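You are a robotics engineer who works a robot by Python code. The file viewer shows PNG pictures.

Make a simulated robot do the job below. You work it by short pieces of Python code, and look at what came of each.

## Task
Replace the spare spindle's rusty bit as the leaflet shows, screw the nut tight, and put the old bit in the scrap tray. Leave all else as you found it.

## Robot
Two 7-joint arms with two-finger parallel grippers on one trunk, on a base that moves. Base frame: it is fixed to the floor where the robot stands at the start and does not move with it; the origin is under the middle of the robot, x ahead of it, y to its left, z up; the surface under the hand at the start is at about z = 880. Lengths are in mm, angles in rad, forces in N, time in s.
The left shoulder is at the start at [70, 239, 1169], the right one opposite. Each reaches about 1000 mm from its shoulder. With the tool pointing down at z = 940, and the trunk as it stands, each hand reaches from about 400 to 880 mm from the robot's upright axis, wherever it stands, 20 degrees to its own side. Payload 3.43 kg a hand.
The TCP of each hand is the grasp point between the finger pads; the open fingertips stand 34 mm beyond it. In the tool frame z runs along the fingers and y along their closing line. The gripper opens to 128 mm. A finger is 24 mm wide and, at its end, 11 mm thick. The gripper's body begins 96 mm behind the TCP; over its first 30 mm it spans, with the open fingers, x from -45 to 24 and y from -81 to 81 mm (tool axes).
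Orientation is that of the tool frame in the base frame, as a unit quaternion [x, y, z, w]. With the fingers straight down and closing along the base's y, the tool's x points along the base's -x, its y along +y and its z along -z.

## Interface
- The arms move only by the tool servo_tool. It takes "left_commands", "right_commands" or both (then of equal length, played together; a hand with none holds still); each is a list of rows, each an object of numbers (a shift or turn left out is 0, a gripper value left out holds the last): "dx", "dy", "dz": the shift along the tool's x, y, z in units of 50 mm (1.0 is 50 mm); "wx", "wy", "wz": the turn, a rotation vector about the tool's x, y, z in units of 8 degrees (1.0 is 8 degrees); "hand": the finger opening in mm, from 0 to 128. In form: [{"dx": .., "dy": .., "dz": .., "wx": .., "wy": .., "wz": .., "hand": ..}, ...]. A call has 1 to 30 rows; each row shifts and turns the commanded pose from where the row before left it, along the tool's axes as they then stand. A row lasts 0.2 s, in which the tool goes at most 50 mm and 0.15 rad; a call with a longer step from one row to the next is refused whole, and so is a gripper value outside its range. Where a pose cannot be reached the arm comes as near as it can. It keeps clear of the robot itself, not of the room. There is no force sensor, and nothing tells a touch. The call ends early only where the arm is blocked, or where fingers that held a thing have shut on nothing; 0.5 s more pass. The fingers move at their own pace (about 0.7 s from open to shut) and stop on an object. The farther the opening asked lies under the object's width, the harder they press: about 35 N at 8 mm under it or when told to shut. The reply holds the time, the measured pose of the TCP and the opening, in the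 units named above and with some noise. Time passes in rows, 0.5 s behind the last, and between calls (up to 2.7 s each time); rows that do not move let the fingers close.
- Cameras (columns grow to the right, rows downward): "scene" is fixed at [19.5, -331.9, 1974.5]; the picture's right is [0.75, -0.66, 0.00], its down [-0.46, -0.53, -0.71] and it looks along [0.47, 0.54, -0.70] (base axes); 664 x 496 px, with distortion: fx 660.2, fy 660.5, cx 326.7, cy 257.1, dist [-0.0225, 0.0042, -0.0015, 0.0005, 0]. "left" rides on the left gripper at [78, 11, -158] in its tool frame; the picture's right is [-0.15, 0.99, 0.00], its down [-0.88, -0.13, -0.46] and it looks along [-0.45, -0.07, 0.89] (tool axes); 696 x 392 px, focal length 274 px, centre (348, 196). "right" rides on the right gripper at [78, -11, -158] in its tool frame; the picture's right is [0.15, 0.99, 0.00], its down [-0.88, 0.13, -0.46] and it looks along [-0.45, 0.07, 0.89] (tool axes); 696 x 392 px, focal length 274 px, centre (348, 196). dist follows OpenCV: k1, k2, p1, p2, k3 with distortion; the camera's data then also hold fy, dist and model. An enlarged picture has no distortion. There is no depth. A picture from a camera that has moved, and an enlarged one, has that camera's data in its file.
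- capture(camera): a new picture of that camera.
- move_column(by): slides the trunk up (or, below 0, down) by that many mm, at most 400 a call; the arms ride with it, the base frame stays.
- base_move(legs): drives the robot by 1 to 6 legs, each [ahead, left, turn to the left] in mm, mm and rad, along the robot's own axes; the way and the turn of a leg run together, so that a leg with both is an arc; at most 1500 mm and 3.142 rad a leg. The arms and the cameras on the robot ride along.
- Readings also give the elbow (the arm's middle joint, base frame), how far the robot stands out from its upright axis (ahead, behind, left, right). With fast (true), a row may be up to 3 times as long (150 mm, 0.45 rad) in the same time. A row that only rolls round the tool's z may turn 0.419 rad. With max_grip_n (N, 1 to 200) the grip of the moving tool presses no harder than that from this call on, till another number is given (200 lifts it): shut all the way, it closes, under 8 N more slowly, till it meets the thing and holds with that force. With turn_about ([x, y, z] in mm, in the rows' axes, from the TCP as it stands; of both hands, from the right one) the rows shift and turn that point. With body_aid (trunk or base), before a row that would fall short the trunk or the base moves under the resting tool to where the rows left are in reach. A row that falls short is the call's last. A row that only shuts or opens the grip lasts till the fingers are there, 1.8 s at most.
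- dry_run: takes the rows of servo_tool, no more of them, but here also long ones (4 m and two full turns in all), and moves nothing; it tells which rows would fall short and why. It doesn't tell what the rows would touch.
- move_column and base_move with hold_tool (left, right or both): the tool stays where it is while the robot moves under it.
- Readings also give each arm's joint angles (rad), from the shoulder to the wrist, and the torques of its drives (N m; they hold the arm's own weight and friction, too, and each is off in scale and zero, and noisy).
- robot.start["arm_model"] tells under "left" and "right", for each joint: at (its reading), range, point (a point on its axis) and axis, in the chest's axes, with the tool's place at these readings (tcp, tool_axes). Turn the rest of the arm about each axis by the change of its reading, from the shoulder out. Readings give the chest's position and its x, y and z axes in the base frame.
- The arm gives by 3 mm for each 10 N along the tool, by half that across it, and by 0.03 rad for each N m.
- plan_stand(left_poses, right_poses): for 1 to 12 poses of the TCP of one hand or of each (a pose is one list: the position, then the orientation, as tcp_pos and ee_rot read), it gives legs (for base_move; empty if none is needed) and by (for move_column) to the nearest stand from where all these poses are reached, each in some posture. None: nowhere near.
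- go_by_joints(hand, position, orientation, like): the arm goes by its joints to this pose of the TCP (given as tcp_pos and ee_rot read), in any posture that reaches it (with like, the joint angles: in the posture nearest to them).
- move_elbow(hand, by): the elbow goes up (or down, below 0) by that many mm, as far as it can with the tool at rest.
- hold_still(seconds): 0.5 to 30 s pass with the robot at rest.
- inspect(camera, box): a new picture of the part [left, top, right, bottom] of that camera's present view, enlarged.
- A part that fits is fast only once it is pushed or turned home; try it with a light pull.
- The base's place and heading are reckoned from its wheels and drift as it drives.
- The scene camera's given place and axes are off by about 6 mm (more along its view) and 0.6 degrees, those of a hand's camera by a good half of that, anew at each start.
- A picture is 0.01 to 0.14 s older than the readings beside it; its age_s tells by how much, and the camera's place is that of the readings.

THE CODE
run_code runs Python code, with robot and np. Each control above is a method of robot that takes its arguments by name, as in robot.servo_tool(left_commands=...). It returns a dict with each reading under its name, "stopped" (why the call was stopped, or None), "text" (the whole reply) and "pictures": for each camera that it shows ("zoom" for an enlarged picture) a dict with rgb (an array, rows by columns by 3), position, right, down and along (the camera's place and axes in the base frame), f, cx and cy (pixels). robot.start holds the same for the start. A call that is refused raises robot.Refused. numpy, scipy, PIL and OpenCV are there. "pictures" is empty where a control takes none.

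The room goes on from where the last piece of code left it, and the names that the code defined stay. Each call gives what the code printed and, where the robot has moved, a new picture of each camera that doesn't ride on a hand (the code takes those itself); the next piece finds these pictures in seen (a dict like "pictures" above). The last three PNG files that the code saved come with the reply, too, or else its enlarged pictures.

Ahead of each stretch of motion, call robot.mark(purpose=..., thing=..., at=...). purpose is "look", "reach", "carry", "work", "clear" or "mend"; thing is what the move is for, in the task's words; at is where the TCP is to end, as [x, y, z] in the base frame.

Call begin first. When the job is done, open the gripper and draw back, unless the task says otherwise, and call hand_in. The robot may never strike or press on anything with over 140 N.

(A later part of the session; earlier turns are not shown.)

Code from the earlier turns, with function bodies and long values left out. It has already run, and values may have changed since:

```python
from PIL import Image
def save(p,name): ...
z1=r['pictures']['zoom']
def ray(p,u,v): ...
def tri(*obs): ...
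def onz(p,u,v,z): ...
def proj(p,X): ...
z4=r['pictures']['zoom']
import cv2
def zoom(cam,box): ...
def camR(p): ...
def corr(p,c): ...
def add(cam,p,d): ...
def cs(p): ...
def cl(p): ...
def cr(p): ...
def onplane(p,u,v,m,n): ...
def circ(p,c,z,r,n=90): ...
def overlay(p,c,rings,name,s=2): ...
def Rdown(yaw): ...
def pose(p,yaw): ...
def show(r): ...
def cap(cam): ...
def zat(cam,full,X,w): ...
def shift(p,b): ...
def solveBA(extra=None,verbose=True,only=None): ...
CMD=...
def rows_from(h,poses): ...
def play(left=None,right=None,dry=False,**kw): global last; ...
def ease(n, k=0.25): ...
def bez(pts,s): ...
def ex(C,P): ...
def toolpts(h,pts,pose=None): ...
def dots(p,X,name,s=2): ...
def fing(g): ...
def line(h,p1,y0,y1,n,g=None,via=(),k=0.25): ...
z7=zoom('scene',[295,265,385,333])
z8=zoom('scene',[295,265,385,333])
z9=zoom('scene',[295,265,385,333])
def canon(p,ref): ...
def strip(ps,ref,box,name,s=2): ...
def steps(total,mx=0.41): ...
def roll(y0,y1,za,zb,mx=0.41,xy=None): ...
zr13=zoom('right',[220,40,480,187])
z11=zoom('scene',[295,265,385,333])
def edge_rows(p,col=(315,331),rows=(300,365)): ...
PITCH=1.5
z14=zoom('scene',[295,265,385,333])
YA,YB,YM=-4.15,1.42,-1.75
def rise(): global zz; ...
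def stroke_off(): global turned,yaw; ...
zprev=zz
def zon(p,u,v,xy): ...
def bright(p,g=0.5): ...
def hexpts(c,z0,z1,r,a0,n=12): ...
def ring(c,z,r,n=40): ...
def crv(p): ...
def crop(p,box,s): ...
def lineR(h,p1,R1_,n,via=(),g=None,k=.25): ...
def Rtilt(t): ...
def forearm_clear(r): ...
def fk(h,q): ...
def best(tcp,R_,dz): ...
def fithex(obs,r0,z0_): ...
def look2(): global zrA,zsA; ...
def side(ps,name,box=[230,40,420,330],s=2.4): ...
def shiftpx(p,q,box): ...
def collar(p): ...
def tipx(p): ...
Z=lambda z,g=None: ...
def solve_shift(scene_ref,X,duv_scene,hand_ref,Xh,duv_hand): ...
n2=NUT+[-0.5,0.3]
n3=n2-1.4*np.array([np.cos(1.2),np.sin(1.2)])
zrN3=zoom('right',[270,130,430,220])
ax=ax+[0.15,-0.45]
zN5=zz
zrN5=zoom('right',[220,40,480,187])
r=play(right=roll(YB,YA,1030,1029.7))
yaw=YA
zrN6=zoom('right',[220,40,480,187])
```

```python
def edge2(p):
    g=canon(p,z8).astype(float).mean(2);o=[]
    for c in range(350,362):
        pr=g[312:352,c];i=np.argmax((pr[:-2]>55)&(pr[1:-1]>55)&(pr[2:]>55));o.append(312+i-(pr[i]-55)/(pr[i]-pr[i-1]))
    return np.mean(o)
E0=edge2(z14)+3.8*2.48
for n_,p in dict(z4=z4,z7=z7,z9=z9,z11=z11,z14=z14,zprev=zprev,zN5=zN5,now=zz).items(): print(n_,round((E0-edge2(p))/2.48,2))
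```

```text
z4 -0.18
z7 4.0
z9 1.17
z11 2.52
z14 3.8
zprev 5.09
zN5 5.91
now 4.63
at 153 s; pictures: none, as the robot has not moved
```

```python
ZT=1026.8; h=4.67
ax=np.array([605.8,316.2]);ai=ax
for k in range(3):
    zc=ZT+h
    r=play(right=[(np.array([*ax,zc]),Rdown(yaw),None),(np.array([*ax,zc]),Rdown(yaw),54)]+roll(YA,YB,zc,zc));yaw=YB
    hm=rise();print('height',round(hm,2),'expected',round(h,2))
    if r['stopped'] or abs(hm-h)>0.45: break
    h2=h-(YB-YA)/6.283*PITCH
    r=play(right=[(np.array([*ax,zc]),Rdown(yaw),30)]+roll(YB,YA,zc,ZT+h2-0.8));yaw=YA;h=h2
    rise();hm=(E0-edge2(zz))/2.48;print('height',round(hm,2),'expected',round(h,2))
    if r['stopped'] or abs(hm-h)>0.5: break
strip([z4,zN5,zz],z8,[210,40,440,440],'b.png')
```

```text
right t 157.1 tcp [607.6, 317.3, 1031.5] err [1.8 1.1 0. ] roterr [ 0.     0.006 -0.002] gap 54.0 
   q [1.578, -0.119, -1.712, 1.662, -1.574, 1.428, -2.78] tau [26.03, 7.03, 9.34, -2.02, -0.06, -0.03, -0.14] elbow [642.0, -18.6, 1317.5]
height 4.68 expected 4.67
right t 161.2 tcp [606.1, 316.2, 1029.6] err [0.3 0.  0.3] roterr [-0.003 -0.001 -0.008] gap 42.1 
   q [1.581, -0.119, -1.719, 1.667, -1.578, 1.419, 2.8] tau [24.78, 6.26, 8.74, -3.04, -0.44, -0.38, -0.14] elbow [642.1, -22.6, 1320.4]
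height 3.32 expected 3.34
right t 165.6 tcp [606.7, 316.1, 1030.4] err [ 0.9 -0.1  0.3] roterr [-0.002 -0.001 -0.002] gap 54.1 
   q [1.58, -0.119, -1.719, 1.667, -1.581, 1.422, -2.775] tau [26.05, 6.84, 9.3, -2.21, -0.05, -0.08, -0.17] elbow [640.8, -18.4, 1318.4]
height 3.25 expected 3.34
right t 169.6 tcp [607.1, 315.5, 1028.9] err [ 1.3 -0.7  0.9] roterr [0.002 0.004 0.005] gap 43.4 
   q [1.571, -0.115, -1.712, 1.669, -1.588, 1.424, 2.791] tau [24.37, 6.57, 9.08, -3.12, 0.02, -0.01, -0.31] elbow [641.6, -19.5, 1313.1]
height 1.98 expected 2.01
right t 173.8 tcp [607.2, 315.8, 1028.3] err [ 1.4 -0.4 -0.5] roterr [-0.004  0.002  0.001] gap 54.5 
   q [1.578, -0.119, -1.717, 1.663, -1.58, 1.426, -2.779] tau [25.93, 6.27, 9.19, -2.48, -0.02, 0.04, -0.21] elbow [641.9, -20.4, 1315.2]
height 2.08 expected 2.01
right t 177.8 tcp [605.2, 315.5, 1027.3] err [-0.6 -0.7  0.6] roterr [-0.001  0.003 -0.002] gap 43.1 
   q [1.571, -0.117, -1.714, 1.665, -1.587, 1.426, 2.793] tau [23.78, 6.4, 7.87, -3.07, -0.28, -0.19, -0.23] elbow [642.0, -21.8, 1315.2]
height 0.53 expected 0.68
at 178 s; pictures: scene, b.png
```

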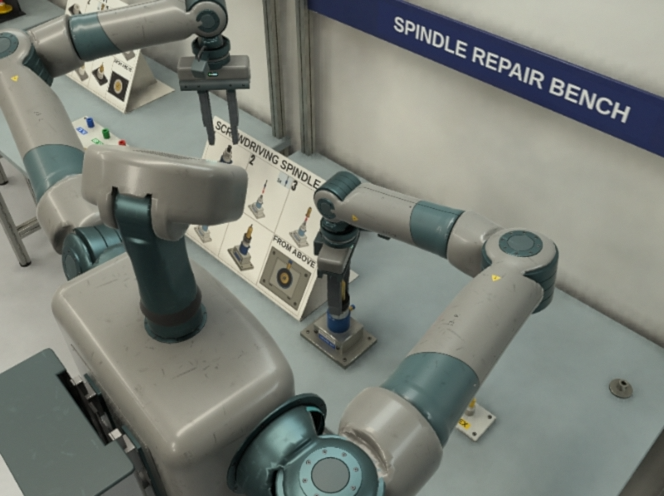

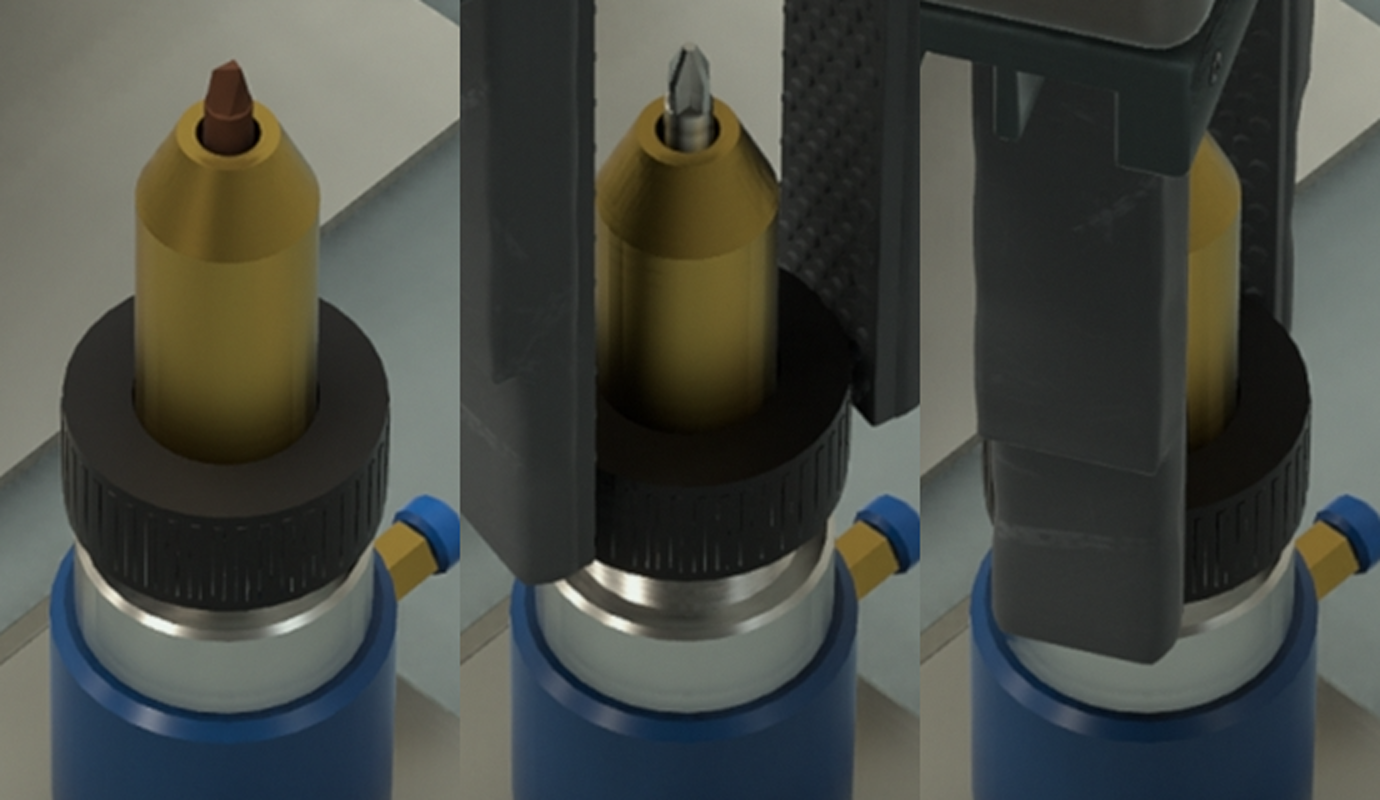

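```python
zc=ZT+h;Y0=0.6
r=play(right=[(np.array([*ax,zc]),Rdown(yaw),None),(np.array([*ax,zc]),Rdown(yaw),54)]+roll(YA,Y0,zc,zc));yaw=Y0
print('height',round(rise(),2))
r=play(right=[(np.array([*ax,zc]),Rdown(yaw),30)]+roll(Y0,Y0-2.7,zc,ZT-0.3));yaw=Y0-2.7
print('height',round(rise(),2))
K=[zoom('right',[292,120,408,185])];tq=[r['right_joint torques'][6]]
for k in range(4):
    if r['stopped'] or r['right_joint torques'][6]>0.15: break
    r=play(right=[(np.array([*ax,ZT-0.3]),Rdown(yaw-d),None) for d in (0.1,0.2)]);yaw-=0.2
    K.append(zoom('right',[292,120,408,185]));tq.append(r['right_joint torques'][6]);print('turned',round(Y0-yaw,2),'height',round(rise(),2))
print(tq)
Image.fromarray(np.vstack([bright(k_,.6)['rgb'][80:230] for k_ in K])).save('a.png')
strip([z4,zN5,zz],z8,[210,40,440,440],'b.png')
```

```text
right t 181.4 tcp [605.6, 315.7, 1027.1] err [-0.2 -0.5 -0.4] roterr [-0.001  0.002 -0.001] gap 54.1 
   q [1.58, -0.119, -1.723, 1.665, -1.578, 1.417, -1.957] tau [25.58, 6.01, 9.36, -2.01, 0.0, 0.03, -0.21] elbow [640.4, -18.3, 1316.9]
height 0.72
right t 184.0 tcp [606.1, 315.9, 1025.0] err [ 0.3 -0.3 -1.5] roterr [0.002 0.001 0.001] gap 43.4 
   q [1.581, -0.115, -1.726, 1.67, -1.58, 1.408, 0.744] tau [25.58, 6.47, 10.09, -3.18, -0.26, -0.35, -0.22] elbow [639.6, -22.0, 1316.7]
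height -0.08
right t 184.8 tcp [606.0, 316.0, 1024.9] err [ 0.2 -0.2 -1.6] roterr [0.001 0.003 0.008] gap 43.4 
   q [1.58, -0.117, -1.726, 1.667, -1.578, 1.412, 0.935] tau [24.76, 6.31, 8.99, -3.43, -0.39, -0.27, -0.05] elbow [639.6, -22.0, 1316.7]
turned 2.9 height -0.11
right t 185.7 tcp [606.9, 316.1, 1024.8] err [ 1.1 -0.1 -1.7] roterr [-0.001  0.004  0.009] gap 42.4 
   q [1.58, -0.12, -1.724, 1.658, -1.576, 1.415, 1.131] tau [24.45, 5.98, 8.09, -2.14, 0.24, 0.03, 0.06] elbow [640.4, -20.6, 1314.9]
turned 3.1 height -0.1
right t 186.6 tcp [606.9, 315.7, 1024.8] err [ 1.1 -0.5 -1.7] roterr [-0.003  0.003  0.018] gap 42.3 
   q [1.578, -0.119, -1.724, 1.66, -1.578, 1.415, 1.321] tau [23.61, 6.37, 8.08, -2.4, 0.58, 0.13, 0.39] elbow [643.1, -19.4, 1315.7]
turned 3.3 height -0.12
[-0.22, -0.05, 0.06, 0.39]
at 187 s; pictures: scene, a.png, b.png
```

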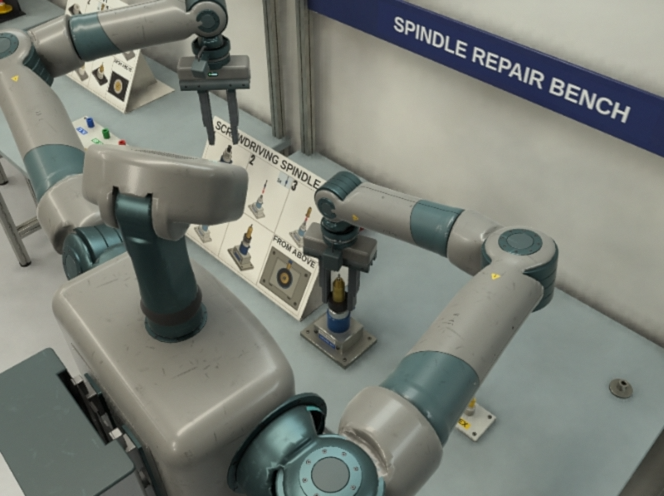

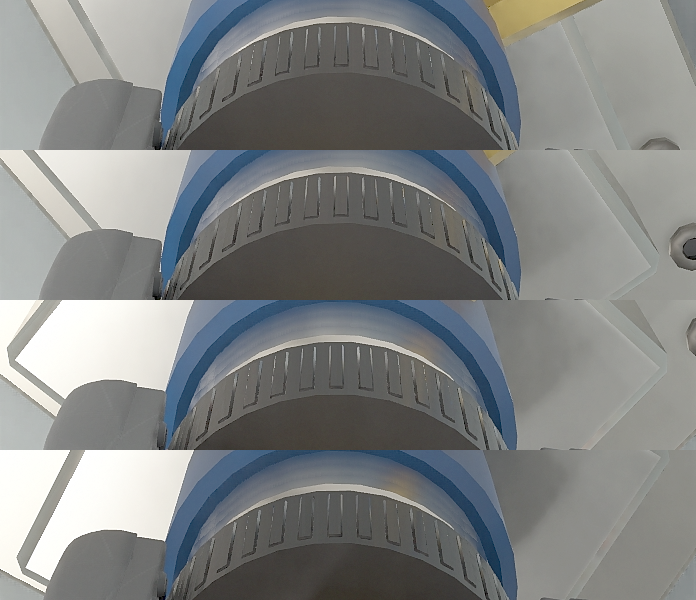

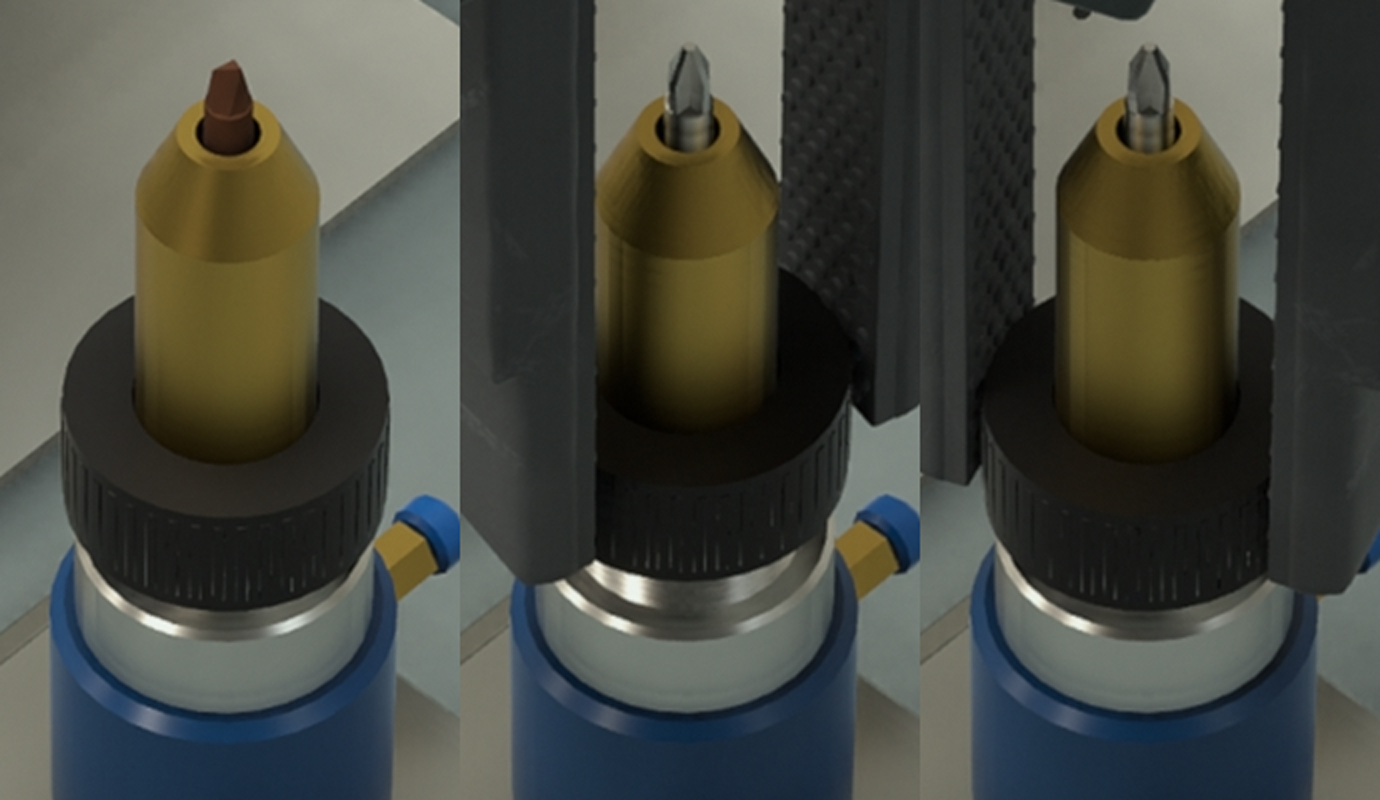

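```python
zT0=zz
r=play(right=[(np.array([*ax,ZT-0.3]),Rdown(yaw-d),None) for d in (0.04,0.08)]);yaw-=0.08
print('height',round(rise(),2));zT1=zz;K.append(zoom('right',[292,120,408,185]))
print('knurl shift in scene px',shiftpx(zT0,zT1,[285,305,360,340]),'(0.08 rad would be 6.6 px)')
print('knurl shift in hand px',shiftpx(K[-2],K[-1],[280,115,400,180]))
Image.fromarray(cv2.resize(np.vstack([bright(p,.5)['rgb'][280:355,240:405] for p in (zT0,zT1)]),None,fx=6,fy=6,interpolation=cv2.INTER_CUBIC)).save('b.png')
Image.fromarray(np.vstack([bright(k_,.6)['rgb'][80:230] for k_ in K[-3:]])).save('a.png')
```

```text
right t 187.4 tcp [608.1, 315.9, 1025.6] err [ 2.3 -0.3 -0.9] roterr [-0.002  0.002  0.023] gap 42.4 
   q [1.578, -0.119, -1.723, 1.662, -1.58, 1.415, 1.395] tau [23.51, 5.74, 8.36, -2.12, 0.63, -0.26, 0.59] elbow [644.3, -18.1, 1317.2]
height -0.12
knurl shift in scene px (array([0.61, 0.57], dtype=float32), 0.412) (0.08 rad would be 6.6 px)
knurl shift in hand px (array([-1.38, -1.94], dtype=float32), 0.98)
at 187 s; pictures: scene, b.png, a.png
```

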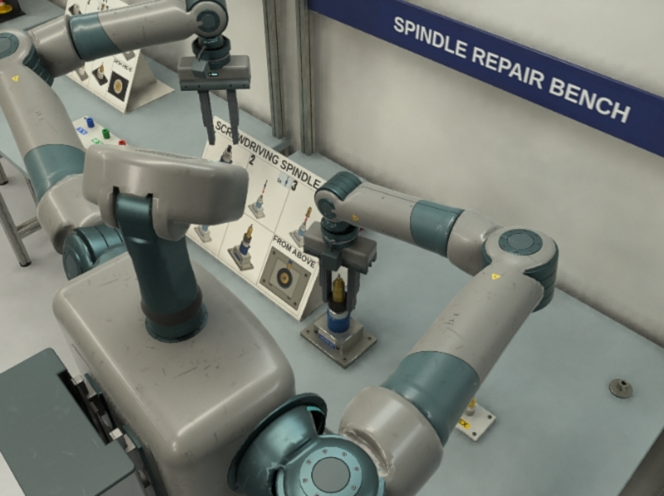

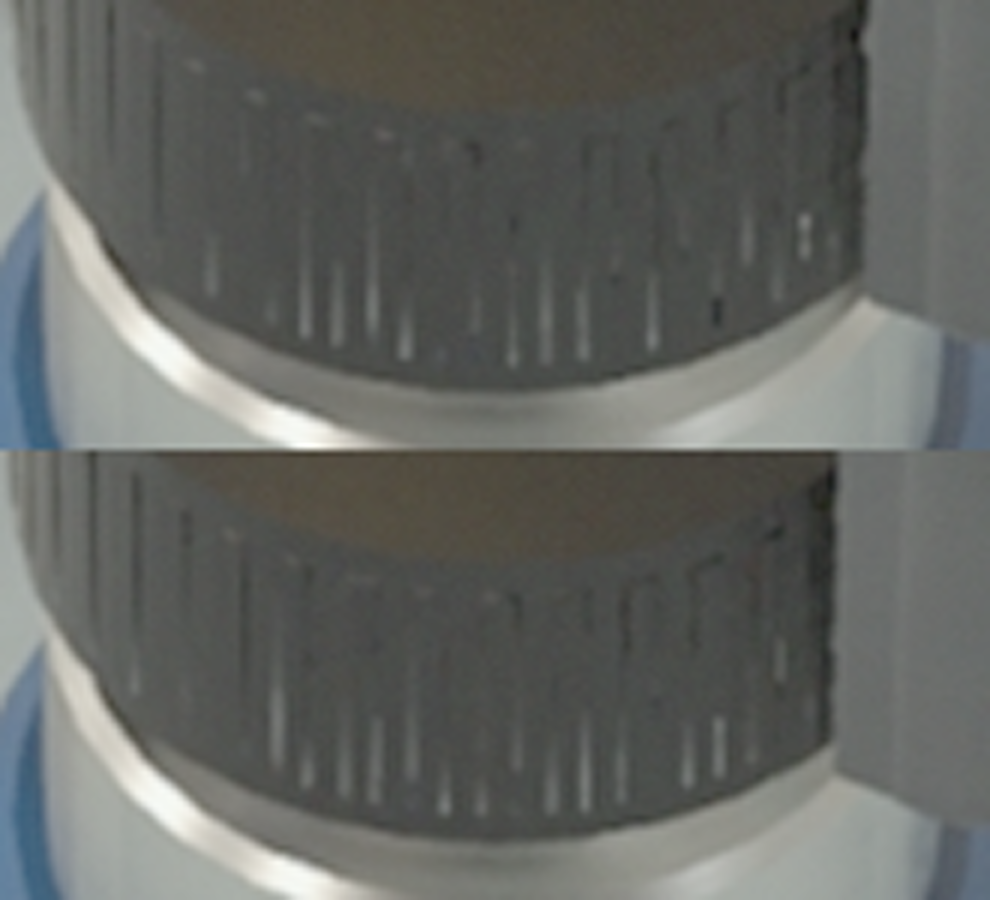

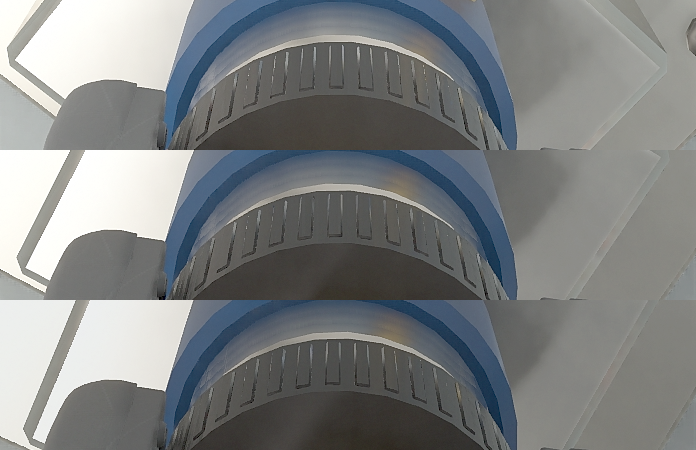

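```python
robot.mark(purpose="clear",thing="nut",at=[570.,150.,1210.])
p0=CMD['right'][0].copy()
path=[(p0,Rdown(yaw),64)]+line('right',[570,150,1210],yaw,yaw,9,g=(70,128),via=[[*ax,1170],[*ax,1205]])
lp=[(CMD['left'][0],CMD['left'][1],None)]*2+[(CMD['left'][0],CMD['left'][1],128)]
print([(round(np.linalg.norm(p[0][:2]-ax)),round(p[0][2]-34)) for p in path])
t=play(left=lp,right=path,dry=True);print(t)
if t.startswith('every'):
    r=play(left=lp,right=path)
    print('height',round(rise(),2));zT2=zz
    Image.fromarray(cv2.resize(np.vstack([canon(bright(p,.5),z8)[280:355,240:405] for p in (z4,zT1,zT2)]),None,fx=5,fy=5,interpolation=cv2.INTER_CUBIC)).save('a.png')
    strip([z4,zT2],z8,[210,40,440,440],'b.png')
    zE=zoom('scene',[170,105,510,450]);save(zE,'c.png')
```

```text
[(0, 992), (0, 1008), (0, 1042), (3, 1083), (13, 1123), (41, 1153), (80, 1167), (121, 1173), (155, 1175), (170, 1176)]
every row is in reach
left t 190.4 tcp [591.9, 650.1, 1243.8] err [ 1.9  0.1 -1.2] roterr [-0.004  0.003 -0.002] gap 127.9 
   q [-0.302, 1.831, 0.557, 1.96, 1.897, -1.696, 1.419] tau [9.66, 21.22, 8.75, -1.4, 0.05, 0.0, 0.05] elbow [285.4, 785.7, 1431.0]
right t 190.4 tcp [572.3, 149.2, 1207.8] err [ 2.3 -0.8 -2.2] roterr [-0.001  0.004  0.   ] gap 127.7 
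   q [1.819, 0.271, -1.457, 2.091, -1.274, 1.604, 1.477] tau [23.86, 7.38, 8.32, -4.1, 0.05, 0.04, -0.23] elbow [627.1, -183.6, 1421.9]
height -0.06
at 190 s; pictures: scene, a.png, b.png, c.png
```

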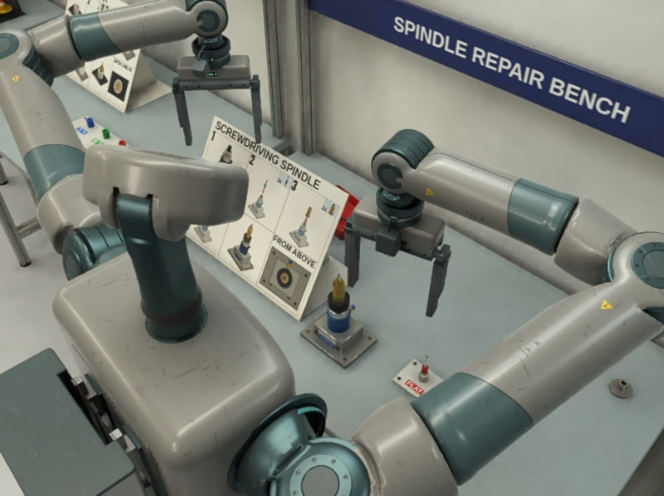

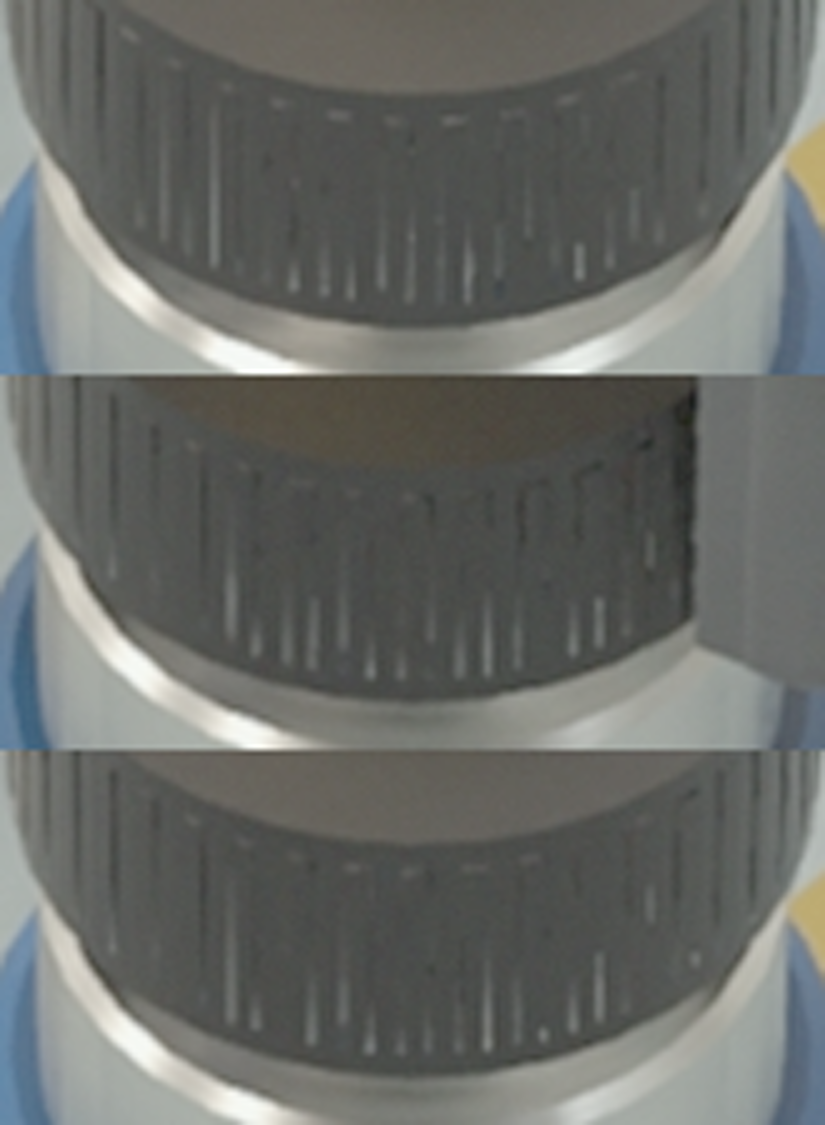

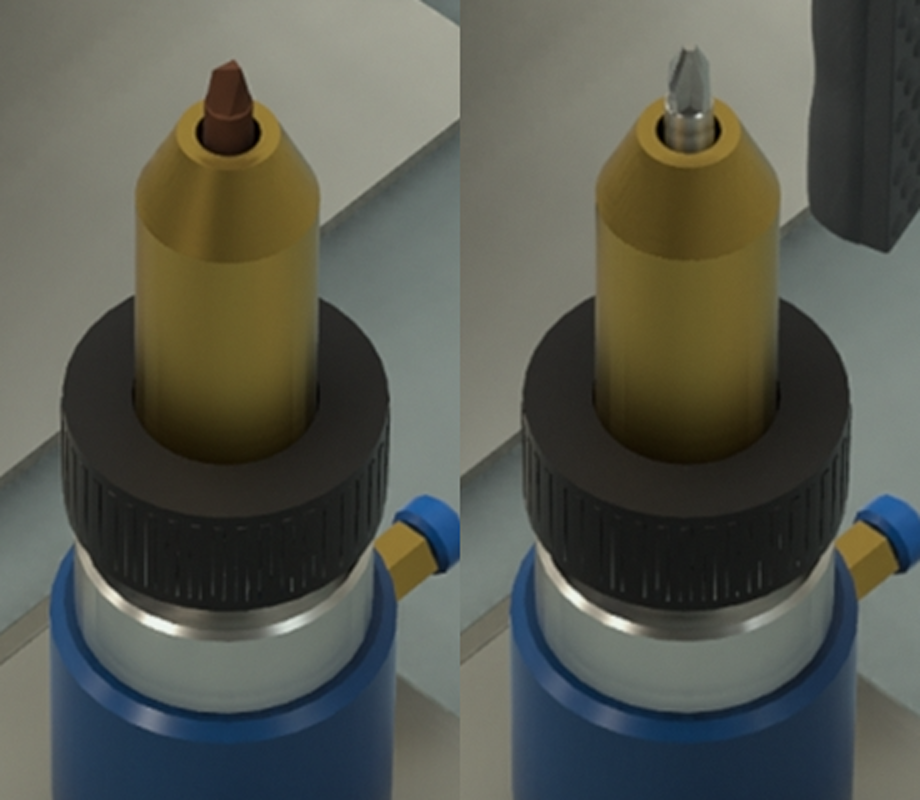

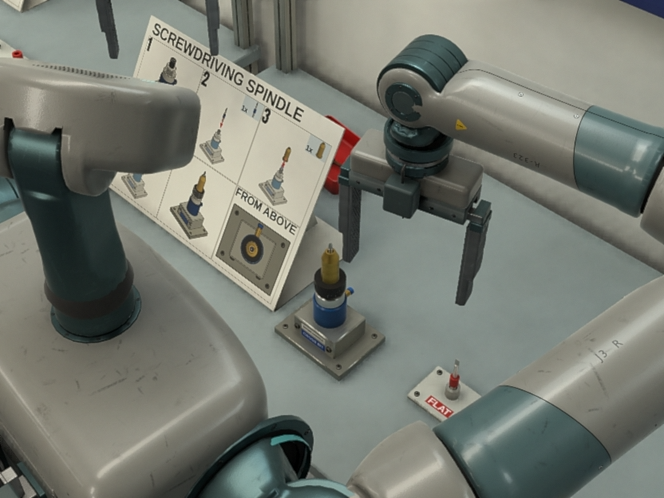

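```python
RE_=cap('right');save(RE_,'a.png');LE=cap('left');save(LE,'b.png')
zL=zoom('scene',[170,105,370,325]);print('leaflet shift px',shiftpx(z1,zL,[300,300,440,470]))
save(zat('right',RE_,[660,70,920],200),'c.png')
```

```text
leaflet shift px (array([0.06, 0.01], dtype=float32), 0.985)
at 190 s; pictures: a.png, b.png, c.png
```

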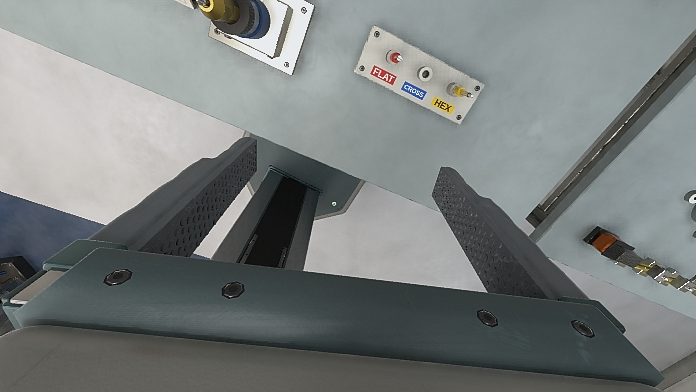

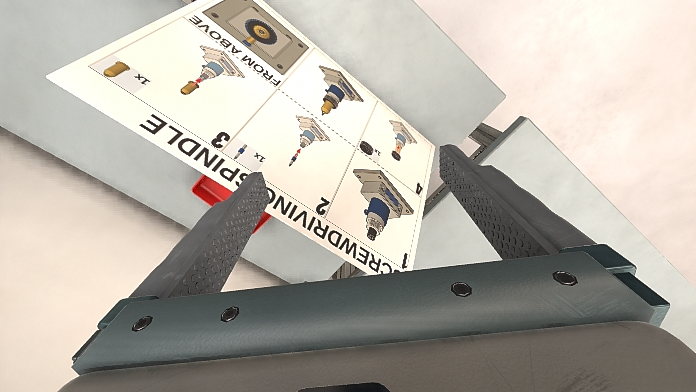

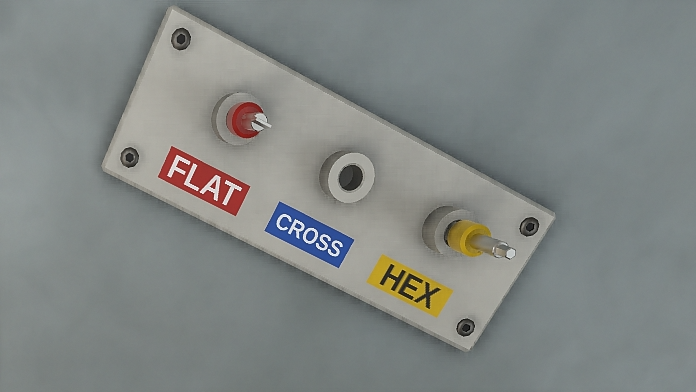

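Request:
hand_in()

```text
Handed in.
```

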